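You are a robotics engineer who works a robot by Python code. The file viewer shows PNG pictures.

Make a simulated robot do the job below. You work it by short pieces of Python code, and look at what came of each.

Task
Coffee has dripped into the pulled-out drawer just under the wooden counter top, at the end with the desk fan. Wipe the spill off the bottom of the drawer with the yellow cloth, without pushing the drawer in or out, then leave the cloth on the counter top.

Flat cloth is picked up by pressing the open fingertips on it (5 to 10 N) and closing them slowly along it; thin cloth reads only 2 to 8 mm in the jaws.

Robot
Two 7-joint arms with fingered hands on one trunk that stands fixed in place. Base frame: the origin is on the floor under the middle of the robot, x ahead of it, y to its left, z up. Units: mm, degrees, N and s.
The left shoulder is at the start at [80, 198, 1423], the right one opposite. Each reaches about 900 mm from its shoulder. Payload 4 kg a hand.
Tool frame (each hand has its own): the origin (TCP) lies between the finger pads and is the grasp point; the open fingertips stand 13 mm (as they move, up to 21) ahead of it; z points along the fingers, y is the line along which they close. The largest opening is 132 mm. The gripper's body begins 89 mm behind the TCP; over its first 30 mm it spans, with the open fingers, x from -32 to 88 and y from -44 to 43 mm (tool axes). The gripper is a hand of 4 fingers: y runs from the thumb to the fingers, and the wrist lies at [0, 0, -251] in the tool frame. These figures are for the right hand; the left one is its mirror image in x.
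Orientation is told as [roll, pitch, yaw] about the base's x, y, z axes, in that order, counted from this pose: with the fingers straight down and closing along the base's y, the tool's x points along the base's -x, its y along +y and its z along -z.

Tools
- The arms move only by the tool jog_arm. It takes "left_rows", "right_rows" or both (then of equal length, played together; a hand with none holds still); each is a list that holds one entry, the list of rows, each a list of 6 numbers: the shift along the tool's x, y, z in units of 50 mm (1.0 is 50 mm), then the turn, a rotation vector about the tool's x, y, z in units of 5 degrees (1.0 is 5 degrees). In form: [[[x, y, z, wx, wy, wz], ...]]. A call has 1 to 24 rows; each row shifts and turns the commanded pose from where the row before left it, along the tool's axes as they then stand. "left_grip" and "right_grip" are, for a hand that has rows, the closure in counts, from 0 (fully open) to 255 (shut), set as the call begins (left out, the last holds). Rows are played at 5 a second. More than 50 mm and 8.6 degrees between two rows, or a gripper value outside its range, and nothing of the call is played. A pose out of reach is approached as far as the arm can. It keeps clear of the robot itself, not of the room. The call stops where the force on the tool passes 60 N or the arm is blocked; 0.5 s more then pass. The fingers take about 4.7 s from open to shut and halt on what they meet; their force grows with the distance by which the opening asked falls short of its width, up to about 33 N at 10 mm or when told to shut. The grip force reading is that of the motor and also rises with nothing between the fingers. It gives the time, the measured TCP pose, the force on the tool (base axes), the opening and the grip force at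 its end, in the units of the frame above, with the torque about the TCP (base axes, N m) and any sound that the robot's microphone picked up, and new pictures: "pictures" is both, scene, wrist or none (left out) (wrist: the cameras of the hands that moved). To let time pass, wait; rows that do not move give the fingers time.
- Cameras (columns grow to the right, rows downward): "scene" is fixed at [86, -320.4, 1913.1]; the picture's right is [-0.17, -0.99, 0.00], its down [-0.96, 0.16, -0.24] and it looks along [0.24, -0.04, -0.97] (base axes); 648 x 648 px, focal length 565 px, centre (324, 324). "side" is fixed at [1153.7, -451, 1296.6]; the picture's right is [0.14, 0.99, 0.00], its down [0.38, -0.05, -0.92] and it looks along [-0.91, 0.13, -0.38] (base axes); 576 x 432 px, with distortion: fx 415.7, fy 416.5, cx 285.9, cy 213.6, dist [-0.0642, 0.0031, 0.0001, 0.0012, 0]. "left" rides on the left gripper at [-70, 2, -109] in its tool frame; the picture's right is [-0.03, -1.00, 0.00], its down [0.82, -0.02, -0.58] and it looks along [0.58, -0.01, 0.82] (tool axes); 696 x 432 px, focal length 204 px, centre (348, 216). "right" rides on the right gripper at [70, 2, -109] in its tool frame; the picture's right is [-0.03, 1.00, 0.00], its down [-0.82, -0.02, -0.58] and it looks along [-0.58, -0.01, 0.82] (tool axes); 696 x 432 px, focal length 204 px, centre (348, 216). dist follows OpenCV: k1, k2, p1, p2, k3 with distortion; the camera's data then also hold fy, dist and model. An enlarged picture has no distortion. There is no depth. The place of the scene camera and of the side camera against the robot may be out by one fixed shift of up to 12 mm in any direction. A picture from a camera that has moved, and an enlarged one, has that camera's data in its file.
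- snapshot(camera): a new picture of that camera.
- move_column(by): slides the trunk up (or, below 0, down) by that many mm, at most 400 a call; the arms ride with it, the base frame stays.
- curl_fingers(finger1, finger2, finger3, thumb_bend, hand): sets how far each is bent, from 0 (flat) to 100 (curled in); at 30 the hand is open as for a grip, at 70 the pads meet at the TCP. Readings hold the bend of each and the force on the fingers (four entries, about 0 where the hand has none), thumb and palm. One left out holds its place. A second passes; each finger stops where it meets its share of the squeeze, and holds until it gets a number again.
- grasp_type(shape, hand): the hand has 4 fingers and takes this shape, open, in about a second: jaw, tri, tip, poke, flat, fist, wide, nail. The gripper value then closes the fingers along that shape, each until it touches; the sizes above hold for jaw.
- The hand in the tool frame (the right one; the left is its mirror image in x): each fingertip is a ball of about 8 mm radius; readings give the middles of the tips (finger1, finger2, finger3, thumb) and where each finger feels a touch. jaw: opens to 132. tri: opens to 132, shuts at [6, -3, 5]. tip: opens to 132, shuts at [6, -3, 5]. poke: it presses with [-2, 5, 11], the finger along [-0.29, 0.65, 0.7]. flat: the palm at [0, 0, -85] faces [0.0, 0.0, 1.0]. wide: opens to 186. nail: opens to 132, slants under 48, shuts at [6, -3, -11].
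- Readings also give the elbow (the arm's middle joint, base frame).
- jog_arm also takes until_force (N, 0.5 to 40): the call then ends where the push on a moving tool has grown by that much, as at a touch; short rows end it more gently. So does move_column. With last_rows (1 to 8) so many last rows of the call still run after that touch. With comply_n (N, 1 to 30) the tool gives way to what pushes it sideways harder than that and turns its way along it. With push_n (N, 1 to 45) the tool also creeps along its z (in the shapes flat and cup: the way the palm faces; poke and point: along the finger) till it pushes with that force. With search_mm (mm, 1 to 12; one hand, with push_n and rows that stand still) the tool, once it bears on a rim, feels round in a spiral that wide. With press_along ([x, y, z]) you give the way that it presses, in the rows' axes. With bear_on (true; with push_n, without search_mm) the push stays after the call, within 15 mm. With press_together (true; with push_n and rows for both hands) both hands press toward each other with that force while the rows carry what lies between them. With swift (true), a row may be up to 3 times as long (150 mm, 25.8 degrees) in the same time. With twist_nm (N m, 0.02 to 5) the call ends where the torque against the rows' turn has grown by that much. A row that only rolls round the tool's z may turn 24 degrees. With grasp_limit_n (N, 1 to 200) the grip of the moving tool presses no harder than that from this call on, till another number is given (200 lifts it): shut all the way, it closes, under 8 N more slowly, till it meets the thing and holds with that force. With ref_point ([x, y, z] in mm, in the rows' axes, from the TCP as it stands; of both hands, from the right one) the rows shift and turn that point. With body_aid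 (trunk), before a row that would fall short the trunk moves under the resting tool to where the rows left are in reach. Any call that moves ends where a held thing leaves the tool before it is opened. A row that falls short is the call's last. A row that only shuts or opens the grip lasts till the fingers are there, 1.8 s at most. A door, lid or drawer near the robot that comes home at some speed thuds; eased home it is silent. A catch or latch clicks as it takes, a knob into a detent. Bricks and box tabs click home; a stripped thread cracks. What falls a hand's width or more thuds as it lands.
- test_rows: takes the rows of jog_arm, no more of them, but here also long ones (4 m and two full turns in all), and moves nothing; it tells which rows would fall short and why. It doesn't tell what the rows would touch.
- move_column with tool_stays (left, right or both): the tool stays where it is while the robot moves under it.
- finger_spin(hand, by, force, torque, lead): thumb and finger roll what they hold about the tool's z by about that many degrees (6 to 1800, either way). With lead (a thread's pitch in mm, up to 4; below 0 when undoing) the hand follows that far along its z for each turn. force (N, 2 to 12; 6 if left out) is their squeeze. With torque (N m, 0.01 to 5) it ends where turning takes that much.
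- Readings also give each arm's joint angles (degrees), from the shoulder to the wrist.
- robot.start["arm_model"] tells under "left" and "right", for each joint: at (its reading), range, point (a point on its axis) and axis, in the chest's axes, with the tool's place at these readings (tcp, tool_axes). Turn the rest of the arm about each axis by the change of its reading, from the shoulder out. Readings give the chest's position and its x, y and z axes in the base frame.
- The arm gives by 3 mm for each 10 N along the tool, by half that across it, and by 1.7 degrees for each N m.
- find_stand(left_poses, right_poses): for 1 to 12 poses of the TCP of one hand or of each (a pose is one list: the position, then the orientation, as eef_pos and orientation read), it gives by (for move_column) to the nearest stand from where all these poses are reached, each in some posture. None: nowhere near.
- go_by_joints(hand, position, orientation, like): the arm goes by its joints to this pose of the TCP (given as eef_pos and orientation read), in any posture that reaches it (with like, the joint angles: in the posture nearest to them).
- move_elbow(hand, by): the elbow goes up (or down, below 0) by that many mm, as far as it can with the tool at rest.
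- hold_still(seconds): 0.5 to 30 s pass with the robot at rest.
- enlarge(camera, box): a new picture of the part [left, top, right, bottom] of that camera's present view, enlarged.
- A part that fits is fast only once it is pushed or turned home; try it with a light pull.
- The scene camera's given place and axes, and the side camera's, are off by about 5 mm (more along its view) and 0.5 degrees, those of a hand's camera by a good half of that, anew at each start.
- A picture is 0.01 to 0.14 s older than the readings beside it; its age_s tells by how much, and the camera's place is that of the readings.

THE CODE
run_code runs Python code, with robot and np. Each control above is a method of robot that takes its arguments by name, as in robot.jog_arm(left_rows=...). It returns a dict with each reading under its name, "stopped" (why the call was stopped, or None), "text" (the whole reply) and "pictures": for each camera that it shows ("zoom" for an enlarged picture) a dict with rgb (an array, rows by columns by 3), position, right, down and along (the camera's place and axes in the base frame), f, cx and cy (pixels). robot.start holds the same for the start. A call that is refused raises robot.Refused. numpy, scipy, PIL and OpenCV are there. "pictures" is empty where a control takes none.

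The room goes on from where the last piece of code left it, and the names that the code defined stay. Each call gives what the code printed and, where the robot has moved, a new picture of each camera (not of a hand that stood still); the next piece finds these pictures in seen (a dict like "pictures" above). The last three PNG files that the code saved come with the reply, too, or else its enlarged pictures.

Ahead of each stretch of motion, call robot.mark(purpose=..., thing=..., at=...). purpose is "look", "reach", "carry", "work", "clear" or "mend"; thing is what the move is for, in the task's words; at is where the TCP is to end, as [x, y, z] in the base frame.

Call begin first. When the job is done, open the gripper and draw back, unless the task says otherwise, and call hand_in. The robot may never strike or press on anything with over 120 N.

Request:
begin()

```text
The code runs in /workdir/runs/start0.
time_s: 0.0
left_eef_pos: [635.9, -75.9, 1170.3]
left_orientation: [-0.1, 0.0, 0.0]
left_ft_force: [0.1, -0.1, 0.0]
left_ft_torque: [0.0, 0.03, -0.01]
left_width: 131.8
left_grasp_force: 0.1
left_shape: jaw
left_bend: [30.0, 30.0, 30.0, 30.0]
left_finger forces: [0.0, 0.0, 0.0, 0.1, 0.0, 0.1]
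left_fingertips: [[-17.9, 74.1, 5.3], [17.8, 74.2, 4.9], [18.9, -74.1, 5.8], [-17.6, -74.6, 4.6]]
left_joint angles: [-26.1, 64.9, 6.6, 42.4, 117.6, 150.7, -126.3]
left_elbow: [370.9, 53.3, 1332.1]
right_eef_pos: [293.0, -436.3, 1045.9]
right_orientation: [0.0, 0.0, -0.1]
right_ft_force: [-1.0, 0.4, -0.7]
right_ft_torque: [-0.04, 0.0, 0.0]
right_width: 132.1
right_grasp_force: 0.0
right_shape: jaw
right_bend: [30.0, 30.0, 30.0, 30.0]
right_finger forces: [0.1, 0.0, 0.1, 0.0, 0.1, 0.0]
right_fingertips: [[17.3, 74.0, 5.0], [-18.0, 74.1, 5.2], [-18.6, -73.7, 5.6], [18.4, -73.4, 4.8]]
right_joint angles: [48.4, -41.4, 83.0, 74.9, 111.2, 158.1, -27.3]
right_elbow: [99.0, -220.1, 1196.3]
trunk travel left (down, up): [-832.0, 8.0]
chest position: [2.7, -1.9, 1422.3]
chest axes: [[1.0, 0.0, -0.0023], [0.0, 1.0, 0.0013], [0.0023, -0.0013, 1.0]]
at 0 s; pictures: scene, right, left, side
```

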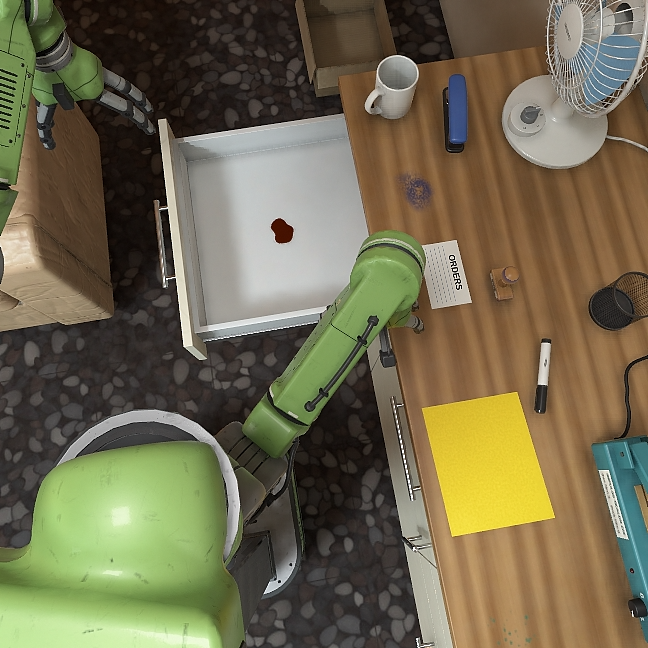

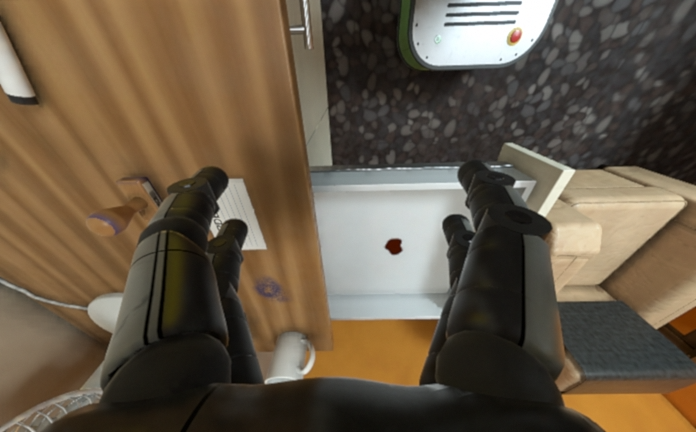

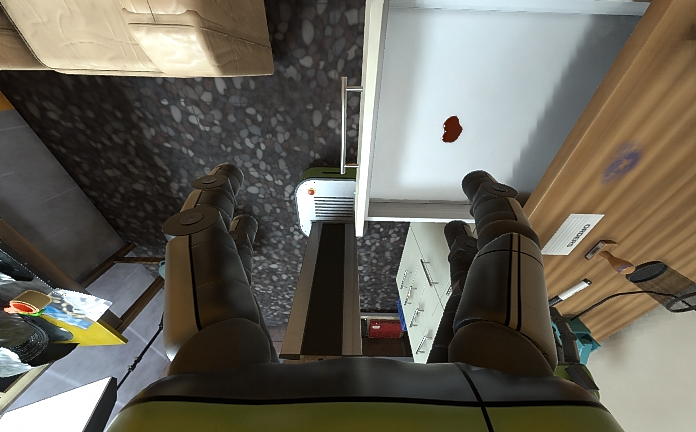

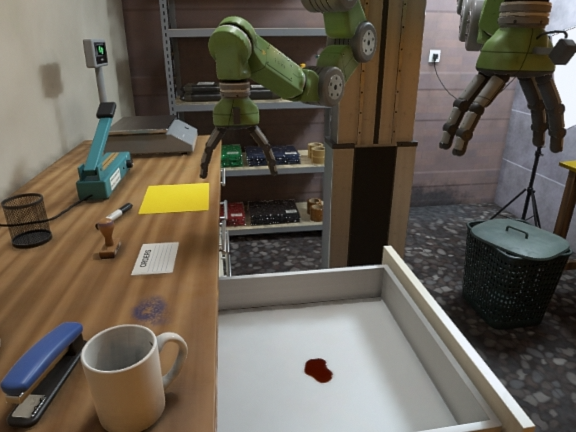

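```python
S=robot.start
print(S.keys())
for k,p in S['pictures'].items():
    print(k,{a:(np.round(b,4).tolist() if a!='rgb' and not isinstance(b,str) else None) for a,b in p.items()})
print(S['arm_model'])
from PIL import Image
z=robot.enlarge(camera='scene',box=[140,90,420,370]); Image.fromarray(z['pictures']['zoom']['rgb']).save('a.png'); Z1=z['pictures']['zoom']
z=robot.enlarge(camera='scene',box=[380,350,600,570]); Image.fromarray(z['pictures']['zoom']['rgb']).save('b.png'); Z2=z['pictures']['zoom']
z=robot.enlarge(camera='side',box=[100,140,260,260]); Image.fromarray(z['pictures']['zoom']['rgb']).save('c.png'); Z3=z['pictures']['zoom']
for p in (Z1,Z2,Z3): print({a:(np.round(b,4).tolist() if a!='rgb' and not isinstance(b,str) else np.shape(b)) for a,b in p.items()})
```

```text
dict_keys(['stopped', 'text', 'time_s', 'left_eef_pos', 'left_orientation', 'left_ft_force', 'left_ft_torque', 'left_width', 'left_grasp_force', 'left_shape', 'left_bend', 'left_finger forces', 'left_fingertips', 'left_joint angles', 'left_elbow', 'right_eef_pos', 'right_orientation', 'right_ft_force', 'right_ft_torque', 'right_width', 'right_grasp_force', 'right_shape', 'right_bend', 'right_finger forces', 'right_fingertips', 'right_joint angles', 'right_elbow', 'trunk travel left (down, up)', 'chest position', 'chest axes', 'pictures', 'arm_model'])
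scene {'position': [86.0, -320.4, 1913.1], 'right': [-0.1698, -0.9855, 0.0], 'down': [-0.9561, 0.1647, -0.2425], 'along': [0.2389, -0.0412, -0.9702], 'f': 565.1, 'cx': 324.0, 'cy': 324.0, 'age_s': 0.082, 'rgb': None}
right {'position': [222.9, -433.5, 1154.2], 'right': [0.0253, 0.9997, -0.0006], 'down': [0.8168, -0.0204, 0.5764], 'along': [0.5763, -0.0151, -0.8171], 'f': 203.9, 'cx': 348.0, 'cy': 216.0, 'age_s': 0.048, 'rgb': None}
left {'position': [707.0, -73.9, 1279.2], 'right': [0.0272, -0.9997, -0.0001], 'down': [-0.8161, -0.0223, 0.5776], 'along': [-0.5774, -0.0155, -0.8163], 'f': 203.9, 'cx': 348.0, 'cy': 216.0, 'age_s': 0.031, 'rgb': None}
side {'position': [1153.7, -451.0, 1296.6], 'right': [0.1417, 0.9899, 0.0], 'down': [0.3796, -0.0543, -0.9235], 'along': [-0.9142, 0.1309, -0.3835], 'f': 415.7, 'cx': 285.9, 'cy': 213.6, 'fy': 416.5, 'dist': [-0.0642, 0.0031, 0.0001, 0.0012, 0.0], 'model': None, 'age_s': 0.102, 'rgb': None}
{'left': {'at': [-26.15, 64.95, 6.59, 42.45, 117.59, 150.75, -126.27], 'range': [[-107.0, 107.0], [-66.0, 124.0], [-26.0, 95.0], [2.0, 147.0], [-164.0, 164.0], [-164.0, 164.0], [-172.0, 172.0]], 'point': [[76.5, 199.6, 100.1], [76.7, 199.4, 0.1], [213.4, 132.3, -70.7], [366.7, 57.1, -89.2], [459.9, 11.3, -82.2], [629.9, -72.1, 2.7], [630.2, -72.3, -67.3]], 'axis': [[-0.0023, 0.0013, 1.0], [-0.4407, -0.8977, 0.0002], [-0.4407, -0.8977, 0.0002], [-0.4407, -0.8977, 0.0002], [-0.8192, 0.4021, -0.4089], [-0.5147, 0.6995, 0.4958], [-0.0045, 0.003, 1.0]], 'slides': [False, False, False, False, False, False, False], 'tcp': [631.0, -72.9, -248.7], 'tool_axes': [[-1.0, -0.0003, -0.0045], [-0.0003, 1.0, -0.003], [0.0045, -0.003, -1.0]]}, 'right': {'at': [48.42, -41.36, 82.96, 74.95, 111.19, 158.11, -27.25], 'range': [[-107.0, 107.0], [-66.0, 124.0], [-26.0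, 95.0], [2.0, 147.0], [-164.0, 164.0], [-164.0, 164.0], [-172.0, 172.0]], 'point': [[76.5, -195.5, 100.6], [76.7, -195.6, 0.6], [3.3, -112.8, -125.7], [95.5, -216.5, -227.1], [164.1, -293.9, -215.4], [287.1, -432.6, -122.2], [287.3, -432.7, -192.2]], 'axis': [[0.0023, -0.0013, -1.0], [-0.748, -0.6637, -0.0008], [-0.748, -0.6637, -0.0008], [-0.748, -0.6637, -0.0008], [0.5926, -0.6686, 0.4492], [0.7717, -0.3976, -0.4964], [0.004, -0.0019, -1.0]], 'slides': [False, False, False, False, False, False, False], 'tcp': [288.0, -433.0, -373.5], 'tool_axes': [[-1.0, 0.0001, -0.004], [0.0001, 1.0, -0.0019], [0.004, -0.0019, -1.0]]}}
{'position': [86.0, -320.4, 1913.1], 'right': [-0.1698, -0.9855, 0.0], 'down': [-0.9561, 0.1647, -0.2425], 'along': [0.2389, -0.0412, -0.9702], 'f': 1307.8, 'cx': 425.8, 'cy': 541.5, 'age_s': 0.082, 'rgb': (648, 648, 3)}
{'position': [86.0, -320.4, 1913.1], 'right': [-0.1698, -0.9855, 0.0], 'down': [-0.9561, 0.1647, -0.2425], 'along': [0.2389, -0.0412, -0.9702], 'f': 1664.4, 'cx': -164.9, 'cy': -76.6, 'age_s': 0.082, 'rgb': (648, 648, 3)}
{'position': [1153.7, -451.0, 1296.6], 'right': [0.1417, 0.9899, 0.0], 'down': [0.3796, -0.0543, -0.9235], 'along': [-0.9142, 0.1309, -0.3835], 'f': 1467.5, 'cx': 667.5, 'cy': 266.3, 'age_s': 0.102, 'rgb': (435, 576, 3)}
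at 0 s; pictures: a.png, b.png, c.png
```

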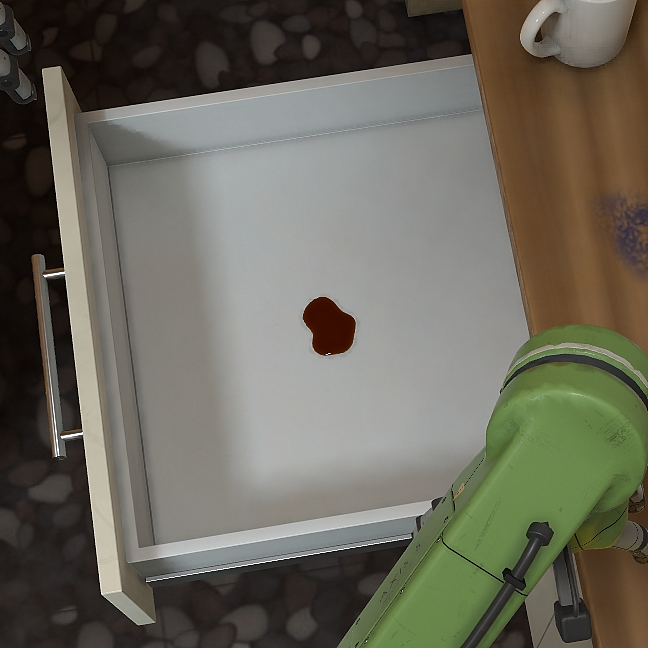

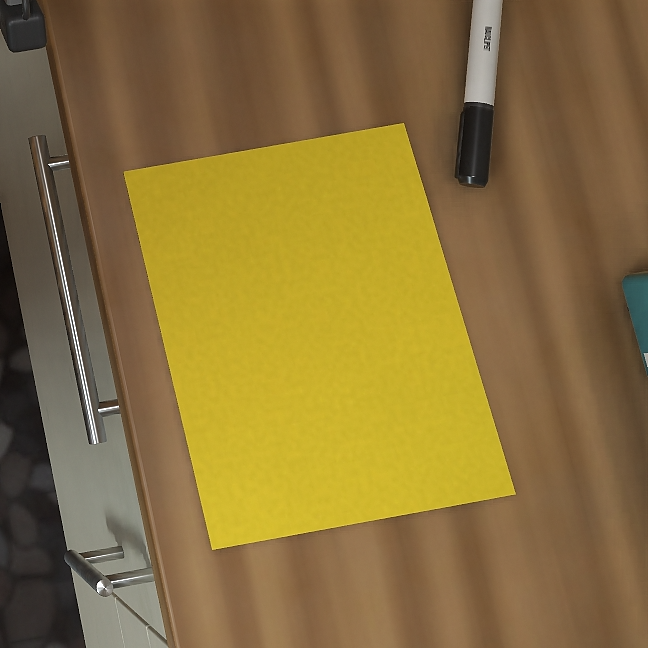

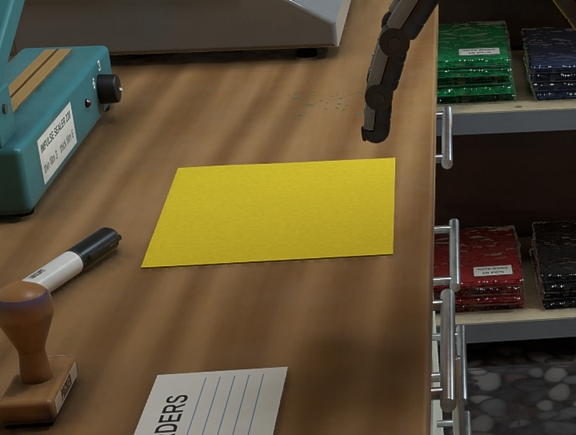

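```python
import cv2
def ray(p,u,v):
    if 'dist' in p and p['dist'] is not None:
        K=np.array([[p['f'],0,p['cx']],[0,p['fy'],p['cy']],[0,0,1]])
        x,y=cv2.undistortPoints(np.array([[[u,v]]],float),K,np.array(p['dist'],float))[0,0]
    else:
        x=(u-p['cx'])/p['f'];y=(v-p['cy'])/p['f']
    d=np.array(p['right'])*x+np.array(p['down'])*y+np.array(p['along'])
    return np.array(p['position'],float),d/np.linalg.norm(d)
def tri(*rs):
    A=np.zeros((3,3));b=np.zeros(3)
    for o,d in rs:
        M=np.eye(3)-np.outer(d,d);A+=M;b+=M@o
    X=np.linalg.solve(A,b)
    return np.round(X,1),[round(float(np.linalg.norm(np.cross(X-o,d))),1) for o,d in rs]
def onz(p,u,v,z):
    o,d=ray(p,u,v);return np.round(o+d*(z-o[2])/d[2],1)
def proj(p,X):
    d=np.array(X,float)-np.array(p['position'])
    return np.array([p['cx']+p['f']*(d@np.array(p['right']))/(d@np.array(p['along'])),p['cy']+p['f']*(d@np.array(p['down']))/(d@np.array(p['along']))])
P=S['pictures']
for a,b in [((124,171.5),(393.5,254)),((404.5,123),(141.5,267.5)),((515.5,494),(178,168.5)),((212,549.5),(395,157.5))]:
    print('cloth',tri(ray(Z2,*a),ray(Z3,*b)))
print('spill',tri(ray(P['scene'],282.5,231),ray(P['side'],318.5,370),ray(P['left'],452,129.5),ray(P['right'],394,246)))
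print('spill',tri(ray(P['scene'],282.5,231),ray(P['side'],318.5,370)))
print('spill',tri(ray(P['left'],452,129.5),ray(P['right'],394,246)))
z=robot.enlarge(camera='side',box=[200,220,540,432]); Z4=z['pictures']['zoom'];Image.fromarray(Z4['rgb']).save('a.png')
z=robot.enlarge(camera='right',box=[280,130,590,340]); Z5=z['pictures']['zoom'];Image.fromarray(Z5['rgb']).save('b.png')
z=robot.enlarge(camera='left',box=[320,0,696,250]); Z6=z['pictures']['zoom'];Image.fromarray(Z6['rgb']).save('c.png')
```

```text
cloth (array([ 153.5, -508.6,  898.6]), [1.0, 1.0])
cloth (array([ 153.1, -683.9,  898.2]), [0.6, 0.6])
cloth (array([ -66.5, -693.3,  898.6]), [0.4, 0.4])
cloth (array([ -65.9, -513.1,  900. ]), [0.5, 0.5])
spill (array([ 598.4, -318.9,  761.3]), [6.8, 5.6, 6.8, 3.5])
spill (array([ 594.5, -313.8,  756.4]), [1.6, 1.6])
spill (array([ 600.3, -323.7,  762. ]), [1.7, 1.7])
at 0 s; pictures: a.png, b.png, c.png
```

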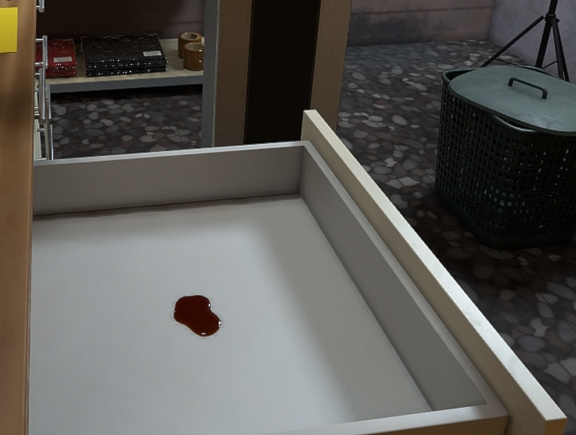

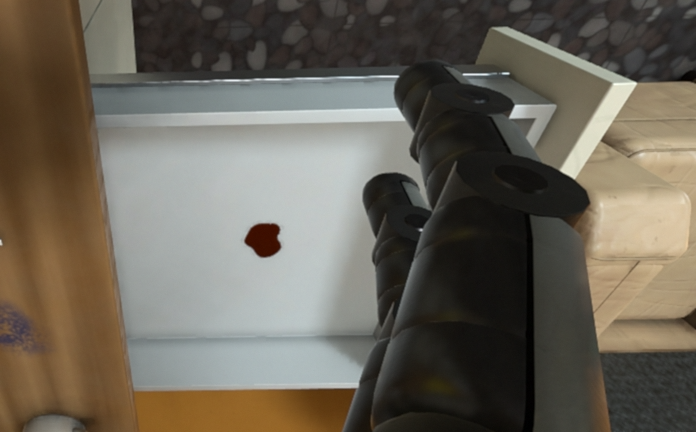

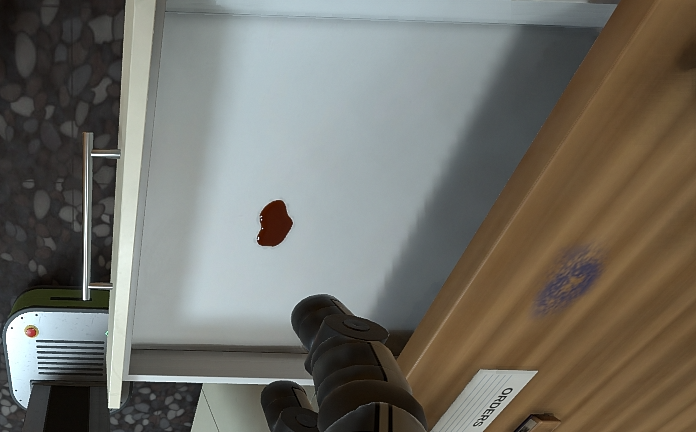

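```python
print('near wall top inner',tri(ray(Z1,139,547),ray(Z4,303,146)))
print('far wall top inner',tri(ray(Z1,88,123),ray(Z4,486,404)))
print('front panel top near',tri(ray(Z1,101,594),ray(Z4,315,110)))
print('front panel top far',tri(ray(Z1,43,68),ray(Z4,565,417)))
print('floor corner far', onz(Z1,109,165,757), 'near',onz(Z4,300,194,757), 'floor far r',onz(Z1,480,108,757))
for uv in [(340,77),(368,230),(400,380),(453,647)]: print('counter edge',onz(P['scene'],*uv,899))
for n,uv in dict(mug=(394,110),card1=(424,244),card2=(472,303),pen1=(540,413),pen2=(546,340),stamp=(503,290),sealer=(593,445),sealer2=(630,640),ink=(417,190)).items(): print(n,onz(P['scene'],*uv,899))
# spill outline
im=Z1['rgb'].astype(int)
m=(im[...,0]-im[...,2]>35)&(im[...,1]<60); m[:280]=0;m[380:]=0;m[:,:280]=0;m[:,380:]=0
pts=np.array([onz(Z1,u,v,757) for v,u in zip(*np.nonzero(m))]);print(pts.min(0),pts.max(0),pts.mean(0))
for yaw in (0,90,-90,-45,180):
  print(yaw,robot.find_stand(right_poses=[[44,-600,912,0,0,yaw],[44,-600,1100,0,0,yaw],[600,-320,1050,0,0,yaw],[670,-320,775,0,0,yaw],[530,-320,775,0,0,yaw]])['text'])
```

```text
near wall top inner (array([ 389. , -124.1,  832.8]), [1.0, 1.0])
far wall top inner (array([ 800.4, -124.4,  831. ]), [1.4, 1.4])
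front panel top near (array([346.4, -94. , 863.7]), [1.3, 1.3])
front panel top far (array([842.7, -95.8, 862.4]), [1.3, 1.3])
floor corner far [ 799.  -127.7  757. ] near [ 390.7 -121.   757. ] floor far r [ 799.  -497.9  757. ]
counter edge [ 851.1 -486.   899. ]
counter edge [ 505.6 -478.9  899. ]
counter edge [ 209.7 -481.   899. ]
counter edge [-230.8 -477.7  899. ]
mug [ 755.6 -580.9  899. ]
card1 [ 459.  -579.3  899. ]
card2 [ 328.6 -642.6  899. ]
pen1 [ 109.5 -714.6  899. ]
pen2 [ 236.6 -760.2  899. ]
stamp [ 343.5 -705.9  899. ]
sealer [  39.7 -791.7  899. ]
sealer2 [-269.5 -763.1  899. ]
ink [ 572.3 -589.8  899. ]
[ 565.7 -339.5  757. ] [ 625.2 -291.4  757. ] [ 593.93695042 -314.42207671  757.        ]
0 by: None
90 by: None
-90 by: None
-45 by: None
180 by: None
at 0 s; pictures: scene, side
```

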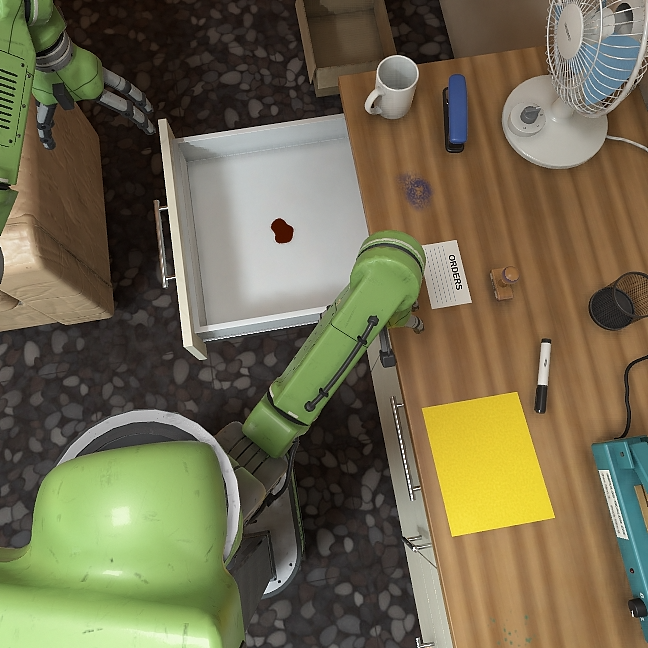

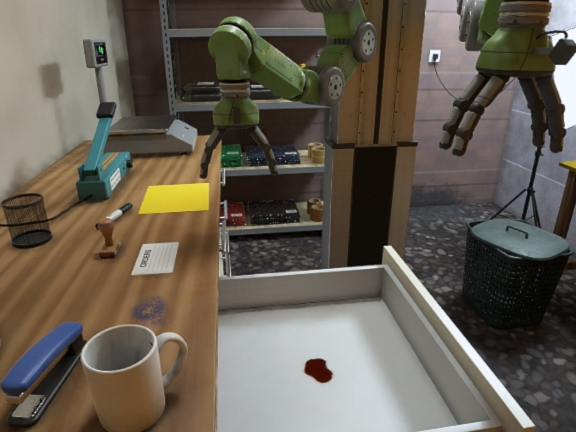

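```python
for yaw in (0,-45,-90,45,90):
  for p in [[44,-600,912],[44,-600,1080],[600,-320,1000],[670,-320,775],[600,-320,775],[530,-320,775]]:
    print(yaw,p,robot.find_stand(right_poses=[p+[0,0,yaw]])['text'])
```

```text
0 [44, -600, 912] by: 0.0
0 [44, -600, 1080] by: 0.0
0 [600, -320, 1000] by: -100.0
0 [670, -320, 775] by: -400.0
0 [600, -320, 775] by: -400.0
0 [530, -320, 775] by: -200.0
-45 [44, -600, 912] by: 0.0
-45 [44, -600, 1080] by: 0.0
-45 [600, -320, 1000] by: -100.0
-45 [670, -320, 775] by: -400.0
-45 [600, -320, 775] by: -400.0
-45 [530, -320, 775] by: -200.0
-90 [44, -600, 912] by: 0.0
-90 [44, -600, 1080] by: 0.0
-90 [600, -320, 1000] by: -100.0
-90 [670, -320, 775] by: -400.0
-90 [600, -320, 775] by: -400.0
-90 [530, -320, 775] by: -200.0
45 [44, -600, 912] by: 0.0
45 [44, -600, 1080] by: 0.0
45 [600, -320, 1000] by: -100.0
45 [670, -320, 775] by: -400.0
45 [600, -320, 775] by: -400.0
45 [530, -320, 775] by: -200.0
90 [44, -600, 912] by: 0.0
90 [44, -600, 1080] by: 0.0
90 [600, -320, 1000] by: -100.0
90 [670, -320, 775] by: -400.0
90 [600, -320, 775] by: -400.0
90 [530, -320, 775] by: -200.0
at 0 s; pictures: scene, side
```

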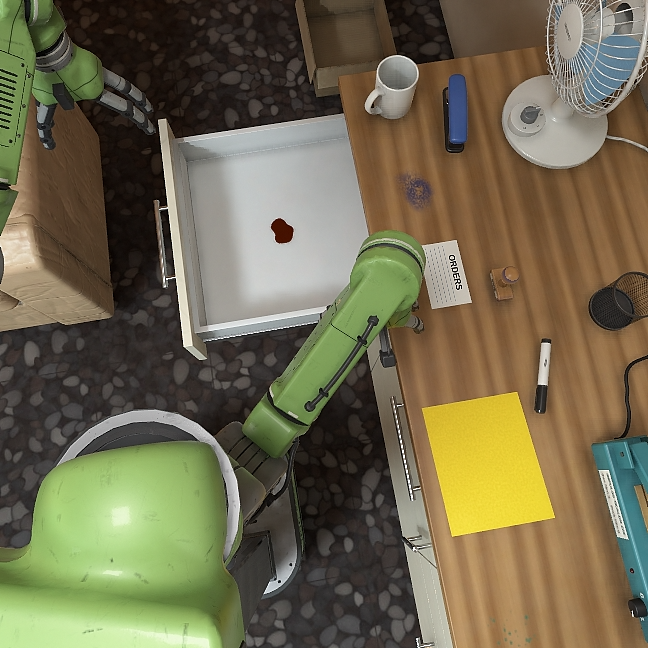

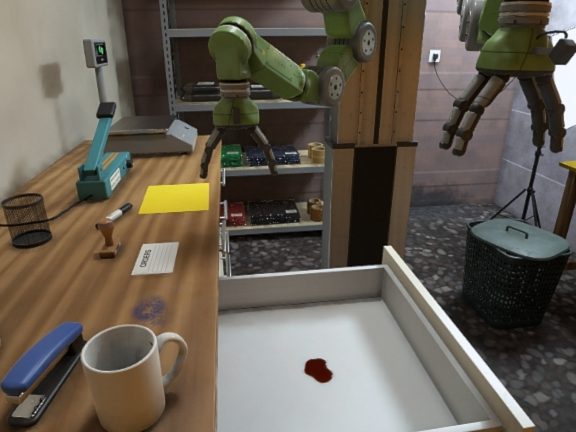

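```python
from scipy.spatial.transform import Rotation as Rot
from scipy.optimize import least_squares
AM=S['arm_model']
R0=np.diag([-1.,1,-1])
def Rof(o): return Rot.from_euler('xyz',o,degrees=True).as_matrix()@R0
def fk(h,q):
    m=AM[h];R=np.eye(3);t=np.zeros(3);pts=[]
    for i in range(7):
        p=np.array(m['point'][i]);a=np.array(m['axis'][i]);a=a/np.linalg.norm(a)
        pts.append(R@p+t)
        Ri=Rot.from_rotvec(a*np.radians(q[i]-m['at'][i])).as_matrix()
        t=t+R@(p-Ri@p);R=R@Ri
    return R@np.array(m['tcp'])+t,R@np.array(m['tool_axes']).T,np.array(pts)
def ik(h,p,o,cz,q0=None):
    m=AM[h];q0=np.array(m['at'] if q0 is None else q0,float);c=np.array([2.7,-1.9,cz]);Rt=Rof(o)
    lo,hi=np.array(m['range']).T
    def f(q):
        x,R,_=fk(h,q)
        return np.r_[x+c-p,300*Rot.from_matrix(R@Rt.T).as_rotvec(),0.02*(q-q0)]
    s=least_squares(f,np.clip(q0,lo+3.1,hi-3.1),bounds=(lo+3,hi-3))
    return np.round(s.x),round(np.linalg.norm(s.fun[:6]),1),np.round(fk(h,s.x)[2]+c)
for dz in (0,-100,-150,-200,-250,-300,-350):
  print('dz',dz)
  for p in [[44,-600,912],[44,-600,1080],[600,-320,1050],[600,-320,950],[680,-320,775],[600,-320,775],[520,-320,775]]:
    q,e,pts=ik('right',np.array(p),[0,0,0],1422.3+dz)
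    print('  ',p,q,e,pts[2],pts[3])
print(tri(ray(P['scene'],113,317),ray(P['left'],273,74)))
```

```text
dz 0
   [44, -600, 912] [ 95. -14.  55.  56. 138. 121. -47.] 0.0 [  83. -157. 1260.] [  71. -294. 1158.]
   [44, -600, 1080] [ 95. -20.  89.  46. 116. 152. -69.] 0.0 [  85. -140. 1265.] [  70. -309. 1238.]
   [600, -320, 1050] [ 13.  24.  39.  47. 124. 143.  20.] 0.0 [ 147. -214. 1270.] [ 310. -252. 1228.]
   [600, -320, 950] [ 13.  24.  30.  42. 140. 119.  36.] 0.0 [ 147. -214. 1270.] [ 301. -250. 1203.]
   [680, -320, 775] [ 11.  55. -12.  20. 161.  66.  61.] 69.3 [ 214. -224. 1327.] [ 353. -251. 1228.]
   [600, -320, 775] [ 13.  52. -12.  20. 161.  69.  58.] 15.7 [ 209. -228. 1321.] [ 342. -259. 1217.]
   [520, -320, 775] [ 15.  16.  21.  37. 155.  87.  49.] 0.0 [ 124. -210. 1261.] [ 248. -244. 1148.]
dz -100
   [44, -600, 912] [ 95. -18.  72.  56. 125. 142. -60.] 0.0 [  84. -145. 1163.] [  71. -302. 1094.]
   [44, -600, 1080] [ 95. -12.  92.  41. 108. 161. -77.] 52.4 [  83. -164. 1158.] [  68. -335. 1166.]
   [600, -320, 1050] [ 13.  27.  57.  33. 109. 161.   5.] 0.0 [ 154. -215. 1173.] [ 320. -254. 1193.]
   [600, -320, 950] [ 13.  24.  39.  47. 124. 143.  20.] 0.0 [ 147. -214. 1170.] [ 310. -252. 1128.]
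   [680, -320, 775] [ 11.  63. -12.  19. 157.  80.  56.] 27.3 [ 227. -228. 1248.] [ 378. -258. 1172.]
   [600, -320, 775] [ 13.  30.  19.  34. 149. 101.  46.] 0.0 [ 162. -217. 1178.] [ 309. -252. 1096.]
   [520, -320, 775] [ 16.   4.  37.  50. 144. 112.  38.] 0.0 [  92. -201. 1155.] [ 225. -238. 1054.]
dz -150
   [44, -600, 912] [ 95. -20.  84.  49. 118. 150. -67.] 0.0 [  85. -141. 1115.] [  70. -307. 1075.]
   [44, -600, 1080] [ 95.  18.  92.   5. 108. 161. -77.] 81.7 [  75. -250. 1113.] [  62. -395. 1205.]
   [600, -320, 1050] [ 13.  31.  68.  18. 109. 161.   5.] 0.0 [ 165. -218. 1130.] [ 320. -254. 1193.]
   [600, -320, 950] [ 13.  26.  43.  46. 112. 157.   9.] 0.0 [ 152. -215. 1123.] [ 318. -254. 1099.]
   [680, -320, 775] [ 12.  68. -12.  19. 155.  87.  53.] 10.9 [ 232. -229. 1209.] [ 388. -260. 1145.]
   [600, -320, 775] [ 13.  26.  27.  40. 143. 113.  40.] 0.0 [ 150. -214. 1122.] [ 302. -250. 1049.]
   [520, -320, 775] [ 16.   2.  43.  55. 137. 124.  31.] 0.0 [  86. -199. 1105.] [ 224. -238. 1011.]
dz -200
   [44, -600, 912] [ 95. -19.  92.  44. 108. 161. -77.] 4.3 [  84. -144. 1064.] [  70. -315. 1050.]
   [44, -600, 1080] [ 95.  23.  92.   5. 108. 161. -77.] 100.8 [  74. -262. 1068.] [  62. -399. 1171.]
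   [600, -320, 1050] [ 13.  39.  73.   5. 109. 161.   5.] 2.1 [ 183. -222. 1093.] [ 320. -254. 1191.]
   [600, -320, 950] [ 13.  27.  57.  33. 109. 161.   5.] 0.0 [ 154. -215. 1073.] [ 320. -254. 1093.]
   [680, -320, 775] [ 12.  62.  -1.  23. 149. 101.  47.] 0.2 [ 225. -227. 1145.] [ 387. -260. 1096.]
   [600, -320, 775] [ 13.  24.  33.  43. 136. 125.  33.] 0.0 [ 145. -213. 1069.] [ 302. -250. 1007.]
   [520, -320, 775] [ 16.   2.  47.  58. 129. 136.  23.] 0.0 [  84. -199. 1055.] [ 229. -239.  971.]
dz -250
   [44, -600, 912] [ 95. -14.  92.  43. 108. 161. -77.] 40.0 [  83. -157. 1010.] [  68. -328. 1010.]
   [44, -600, 1080] [ 95.  27.  92.   5. 108. 161. -77.] 121.6 [  73. -274. 1024.] [  62. -403. 1137.]
   [600, -320, 1050] [ 13.  44.  72.   5. 109. 161.   5.] 28.5 [ 194. -225. 1053.] [ 325. -255. 1159.]
   [600, -320, 950] [ 13.  31.  68.  18. 109. 161.   5.] 0.0 [ 165. -218. 1030.] [ 320. -254. 1093.]
   [680, -320, 775] [ 12.  55.  11.  28. 142. 115.  40.] 0.1 [ 215. -225. 1077.] [ 379. -259. 1042.]
   [600, -320, 775] [ 13.  24.  37.  46. 128. 137.  25.] 0.0 [ 146. -213. 1019.] [ 306. -251.  970.]
   [520, -320, 775] [ 16.   2.  52.  60. 118. 151.  12.] 0.0 [  86. -199. 1005.] [ 237. -241.  936.]
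dz -300
   [44, -600, 912] [ 95.  -3.  92.  33. 108. 161. -77.] 73.3 [  81. -188.  955.] [  66. -356.  987.]
   [44, -600, 1080] [ 95.  32.  92.   5. 108. 161. -77.] 142.3 [  72. -286.  981.] [  62. -405. 1104.]
   [600, -320, 1050] [ 13.  53.  65.   5. 109. 161.   5.] 52.6 [ 211. -229. 1023.] [ 337. -258. 1136.]
   [600, -320, 950] [ 13.  39.  73.   5. 109. 161.   5.] 2.1 [ 183. -222.  993.] [ 320. -254. 1091.]
   [680, -320, 775] [ 12.  54.  16.  31. 135. 126.  34.] 0.1 [ 213. -225. 1025.] [ 380. -259. 1003.]
   [600, -320, 775] [ 13.  25.  41.  47. 118. 150.  15.] 0.0 [ 150. -214.  971.] [ 314. -253.  937.]
   [520, -320, 775] [ 16.   0.  65.  52. 109. 161.   3.] 0.0 [  81. -198.  955.] [ 243. -243.  918.]
dz -350
   [44, -600, 912] [ 95.  21.  92.   5. 108. 161. -77.] 93.6 [  75. -257.  916.] [  62. -398. 1015.]
   [44, -600, 1080] [ 95.  37.  92.   5. 108. 161. -77.] 162.0 [  71. -298.  939.] [  61. -406. 1072.]
   [600, -320, 1050] [ 13. 121. -16.   5. 113. 157.   9.] 47.3 [ 219. -230. 1160.] [ 368. -265. 1239.]
   [600, -320, 950] [ 13.  44.  72.   5. 109. 161.   5.] 28.5 [ 194. -225.  953.] [ 325. -255. 1059.]
   [680, -320, 775] [ 12.  56.  19.  32. 129. 137.  27.] 0.1 [ 216. -225.  979.] [ 384. -260.  971.]
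   [600, -320, 775] [ 13.  27.  50.  41. 109. 161.   5.] 0.0 [ 153. -215.  923.] [ 320. -254.  918.]
   [520, -320, 775] [ 16.  -1.  83.  35. 109. 161.   3.] 0.0 [  78. -197.  905.] [ 243. -243.  918.]
(array([687.6, 297.6,  60.9]), [3.7, 3.7])
at 0 s; pictures: none, as the robot has not moved
```

```python
cur=S
def rows_for(poses,start=None):
    p=np.array(cur['right_eef_pos'],float) if start is None else np.array(start[0],float)
    R=Rof(cur['right_orientation']) if start is None else start[1]
    rows=[]
    for q,Q in poses:
        rows.append(np.r_[R.T@(np.array(q)-p)/50,np.degrees(Rot.from_matrix(R.T@Q).as_rotvec())/5].tolist())
        p=np.array(q,float);R=Q
    return rows
def path(ctrl,o,n):
    # Bezier through control points, eased
    p0=np.array(cur['right_eef_pos'],float);Ra=Rof(cur['right_orientation']);rv=Rot.from_matrix(Rof(o)@Ra.T).as_rotvec()
    out=[]
    for i in range(1,n+1):
        s=0.5-0.5*np.cos(np.pi*i/n)
        c=np.array([p0]+[np.array(x,float) for x in ctrl])
        while len(c)>1: c=(1-s)*c[:-1]+s*c[1:]
        out.append((c[0],Rot.from_rotvec(rv*s).as_matrix()@Ra))
    return out
def show(r):
    print('t',r['time_s'],'stopped',r['stopped'])
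    for k in r:
        if k.startswith('right_') or k in('chest position','left_eef_pos') or 'sound' in k: print(' ',k,r[k])
def jog(rows,**k):
    global cur
    cur=robot.jog_arm(right_rows=[rows],**k);return cur
rows=rows_for(path([[44,-603,1030],[44,-603,955]],[0,0,-90],18))
t=robot.test_rows(right_rows=[rows]);print(t['text'])
print(np.abs(rows).max(0))
```

```text
every row is in reach
right fingertips at the last pose, as now bent (base frame): [[117.0, -584.0, 952.0], [117.0, -620.0, 952.0], [-31.0, -620.0, 952.0], [-31.0, -584.0, 952.0]]
[0.44962895 0.56782366 0.18291176 0.         0.         1.56109712]
at 0 s; pictures: scene, side
```

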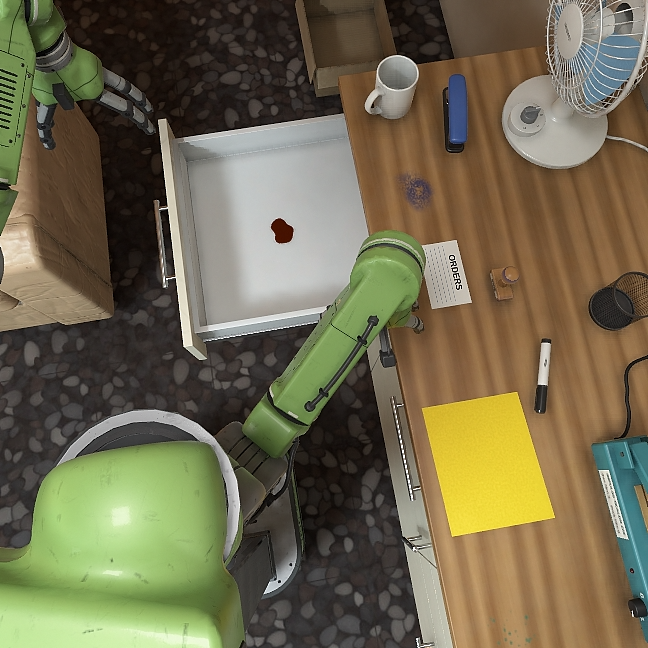

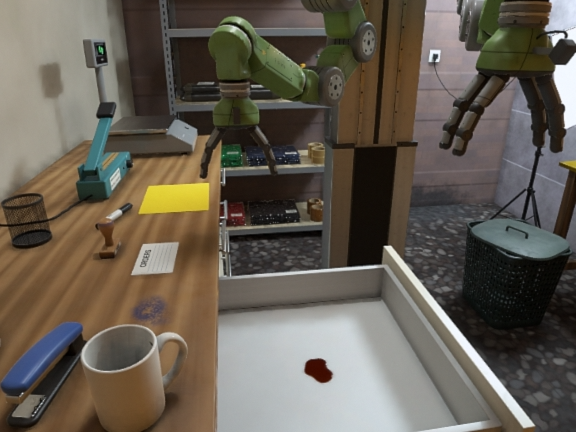

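```python
robot.mark(purpose='reach',thing='yellow cloth',at=[44,-603,920])
r=jog(rows,right_grip=80);show(r)
```

```text
t 4.5 stopped None
  left_eef_pos [636.0, -76.3, 1170.3]
  right_eef_pos [43.1, -602.3, 954.5]
  right_orientation [-0.1, -0.1, -89.9]
  right_ft_force [0.1, -0.1, -0.6]
  right_ft_torque [-0.04, -0.02, 0.0]
  right_width 88.1
  right_grasp_force 0.1
  right_shape jaw
  right_bend [43.0, 43.0, 43.0, 44.0]
  right_finger forces [0.1, 0.1, 0.0, 0.1, 0.0, 0.0]
  right_fingertips [[18.0, 52.9, 4.7], [-17.3, 52.9, 5.3], [-18.5, -53.5, 5.2], [18.5, -53.1, 5.6]]
  right_joint angles [95.5, -11.3, 50.9, 68.2, 128.0, 137.3, 32.4]
  right_elbow [71.8, -299.8, 1147.8]
  chest position [2.4, -3.1, 1420.1]
at 4 s; pictures: scene, right, side
```

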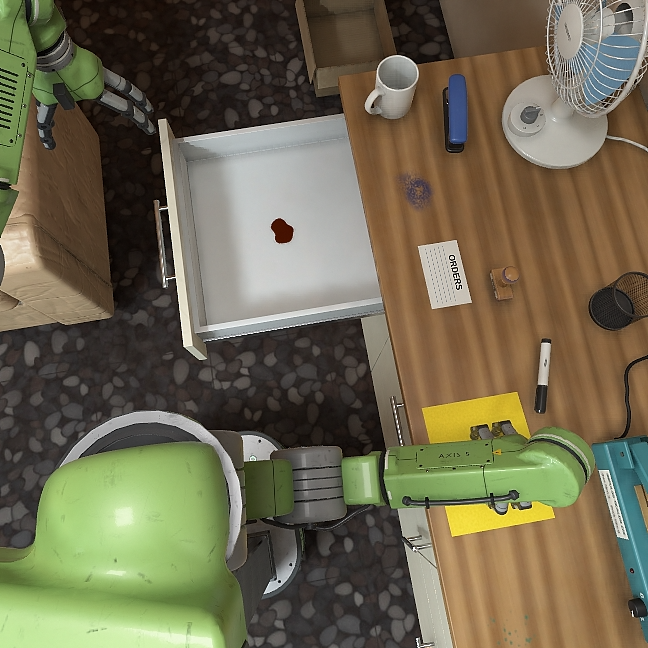

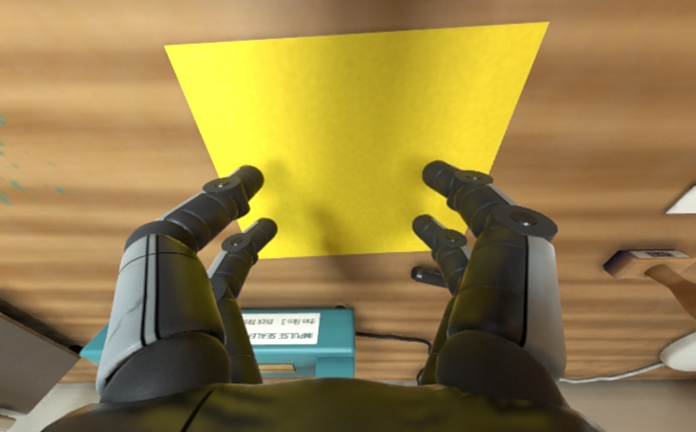

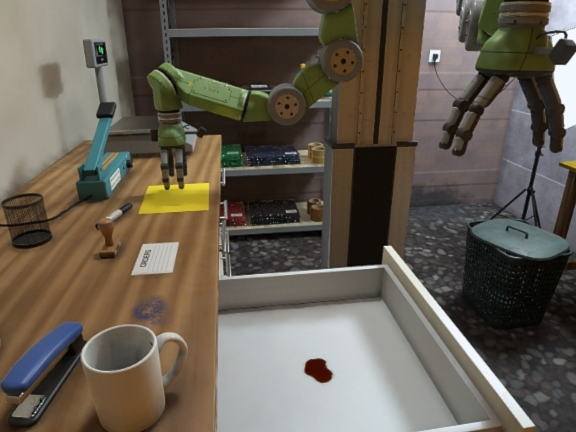

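```python
p=seen['right']
for z in (899,904,909): print(z,onz(p,164,45.5,z),onz(p,549,22,z),onz(p,340,255,z))
scene_before=seen['scene']
```

```text
899 [ -67.7 -516.8  899. ] [ 162.6 -511.8  899. ] [  31.9 -701.6  899. ]
904 [ -64.2 -517.2  904. ] [ 159.  -512.4  904. ] [  32.3 -696.4  904. ]
909 [ -60.7 -517.7  909. ] [ 155.4 -513.   909. ] [  32.8 -691.2  909. ]
at 4 s; pictures: none, as the robot has not moved
```

```python
Rd=Rof([0,0,-90])
robot.mark(purpose='reach',thing='yellow cloth',at=[47,-604,917])
zs=[948,941,935,930,927]+list(np.arange(925,905,-1.5))
poses=[(np.array([43.1+min(1,(i+1)/4)*3.9,-602.3-min(1,(i+1)/4)*1.7,z]),Rd) for i,z in enumerate(zs)]
r=jog(rows_for(poses),until_force=4);show(r)
```

```text
t 8.5 stopped stopped in row 17 (right hand): the force on the tool changed by as much as was asked; the commanded pose now lies on the row's line, as far along as the tool got
  left_eef_pos [637.8, -76.3, 1170.1]
  right_eef_pos [46.8, -602.9, 914.8]
  right_orientation [0.0, 0.0, -89.9]
  right_ft_force [-0.1, 0.2, 1.2]
  right_ft_torque [0.03, -0.02, 0.01]
  right_width 88.3
  right_grasp_force 0.0
  right_shape jaw
  right_bend [42.0, 42.0, 43.0, 44.0]
  right_finger forces [0.1, 0.0, 0.1, 0.0, 0.0, 0.0]
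  right_fingertips [[17.7, 54.0, 4.7], [-18.3, 54.6, 4.5], [-18.5, -53.5, 5.2], [18.5, -53.1, 5.6]]
  right_joint angles [95.0, -8.6, 43.1, 68.2, 134.0, 128.6, 38.8]
  right_elbow [72.3, -299.5, 1134.8]
  chest position [2.4, -3.3, 1420.0]
at 9 s; pictures: scene, right, side
```

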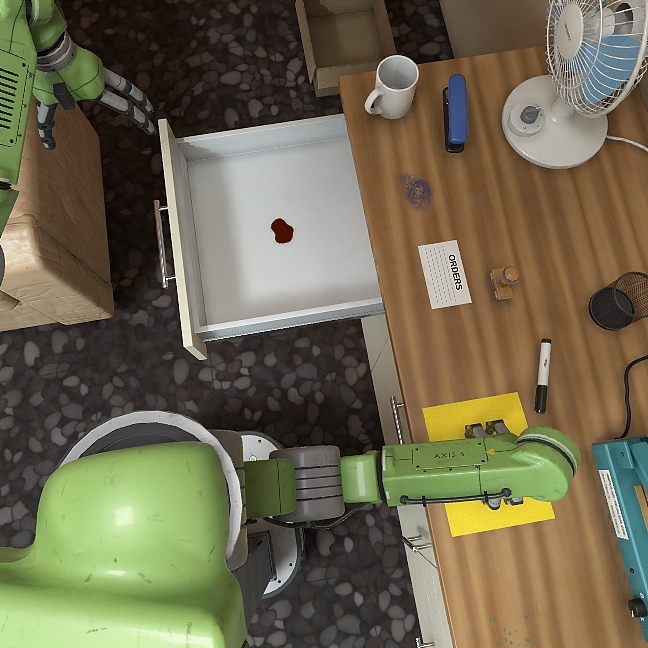

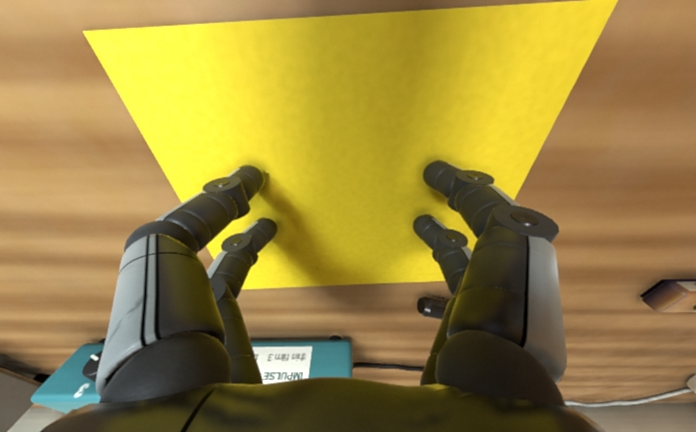

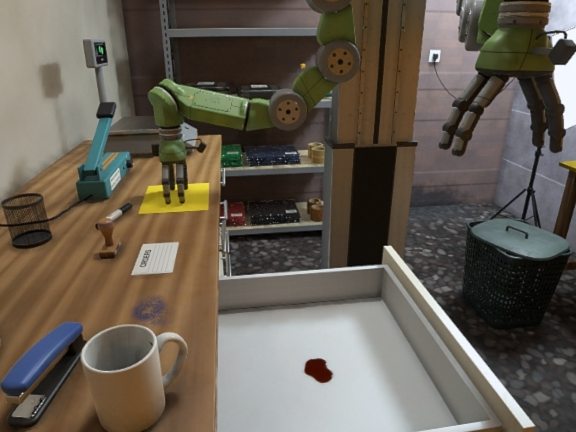

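```python
r=jog([[0]*6]*3,push_n=7);print(r['right_eef_pos'],r['right_ft_force'])
r=jog([[0]*6]*19,push_n=7,right_grip=255);show(r)
z=robot.enlarge(camera='side',box=[120,140,230,230]);Image.fromarray(z['pictures']['zoom']['rgb']).save('a.png')
```

```text
[46.3, -602.5, 914.4] [1.4, 0.5, 6.9]
t 18.1 stopped None
  left_eef_pos [636.5, -75.0, 1170.2]
  right_eef_pos [45.6, -604.1, 916.4]
  right_orientation [0.0, -0.2, -89.8]
  right_ft_force [0.1, 1.0, 7.2]
  right_mean force [-0.45, -0.48, 6.81]
  right_ft_torque [0.03, 0.02, -0.04]
  right_width 0.0
  right_grasp_force 33.0
  right_shape jaw
  right_bend [68.0, 71.0, 70.0, 70.0]
  right_finger forces [0.1, 0.0, 0.0, 0.0, 0.0, 0.1]
  right_fingertips [[17.8, 13.1, 5.0], [-18.3, 7.1, 5.4], [-17.7, -7.8, 6.0], [18.5, -4.2, 4.2]]
  right_joint angles [95.1, -8.4, 42.8, 68.3, 134.2, 128.3, 38.9]
  right_elbow [72.3, -299.5, 1134.8]
  chest position [1.9, -1.5, 1419.9]
at 18 s; pictures: scene, right, side, a.png
```

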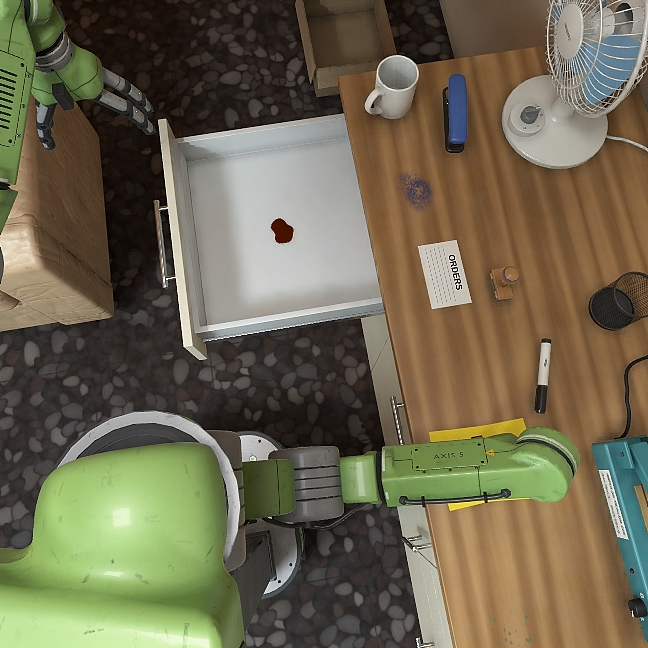

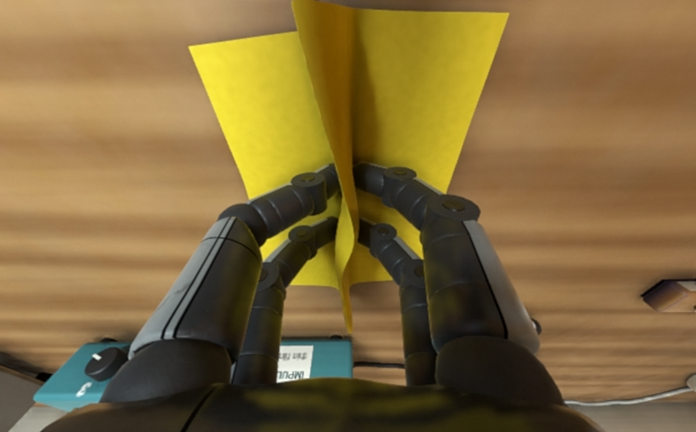

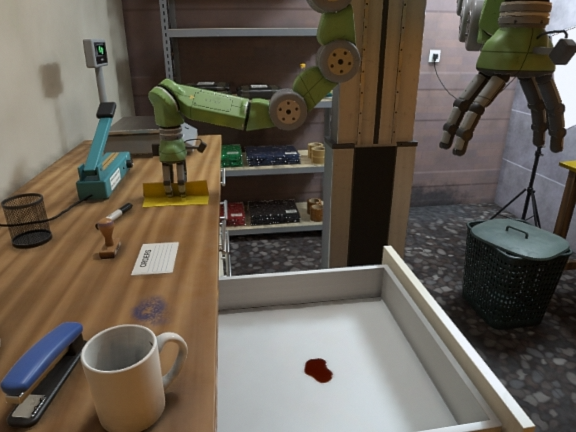

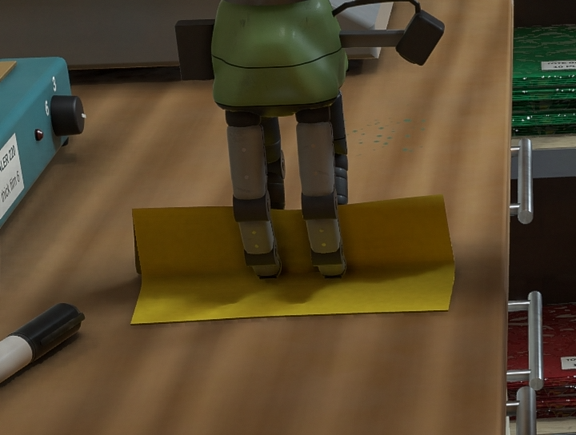

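```python
robot.mark(purpose='carry',thing='yellow cloth',at=[75,-585,1035])
r=jog(rows_for(path([[46,-604,1000],[75,-585,1035]],[0,0,-90],11)));show(r)
z=robot.enlarge(camera='side',box=[110,100,250,230]);Image.fromarray(z['pictures']['zoom']['rgb']).save('a.png');Zs=z['pictures']['zoom']
```

```text
t 20.7 stopped None
  left_eef_pos [636.5, -76.2, 1171.0]
  right_eef_pos [77.1, -584.7, 1031.5]
  right_orientation [-0.1, 0.3, -90.0]
  right_ft_force [0.1, 0.5, -0.4]
  right_ft_torque [0.01, 0.0, 0.0]
  right_width 0.0
  right_grasp_force 33.2
  right_shape jaw
  right_bend [68.0, 71.0, 70.0, 70.0]
  right_finger forces [0.0, 0.0, 0.0, 0.0, 0.1, 0.0]
  right_fingertips [[17.8, 13.1, 5.0], [-18.3, 7.1, 5.4], [-17.7, -7.8, 6.0], [18.5, -4.2, 4.2]]
  right_joint angles [90.9, -21.9, 74.2, 61.3, 117.5, 150.8, 26.7]
  right_elbow [77.7, -290.0, 1194.4]
  chest position [3.1, -2.7, 1424.8]
at 22 s; pictures: scene, right, side, a.png
```

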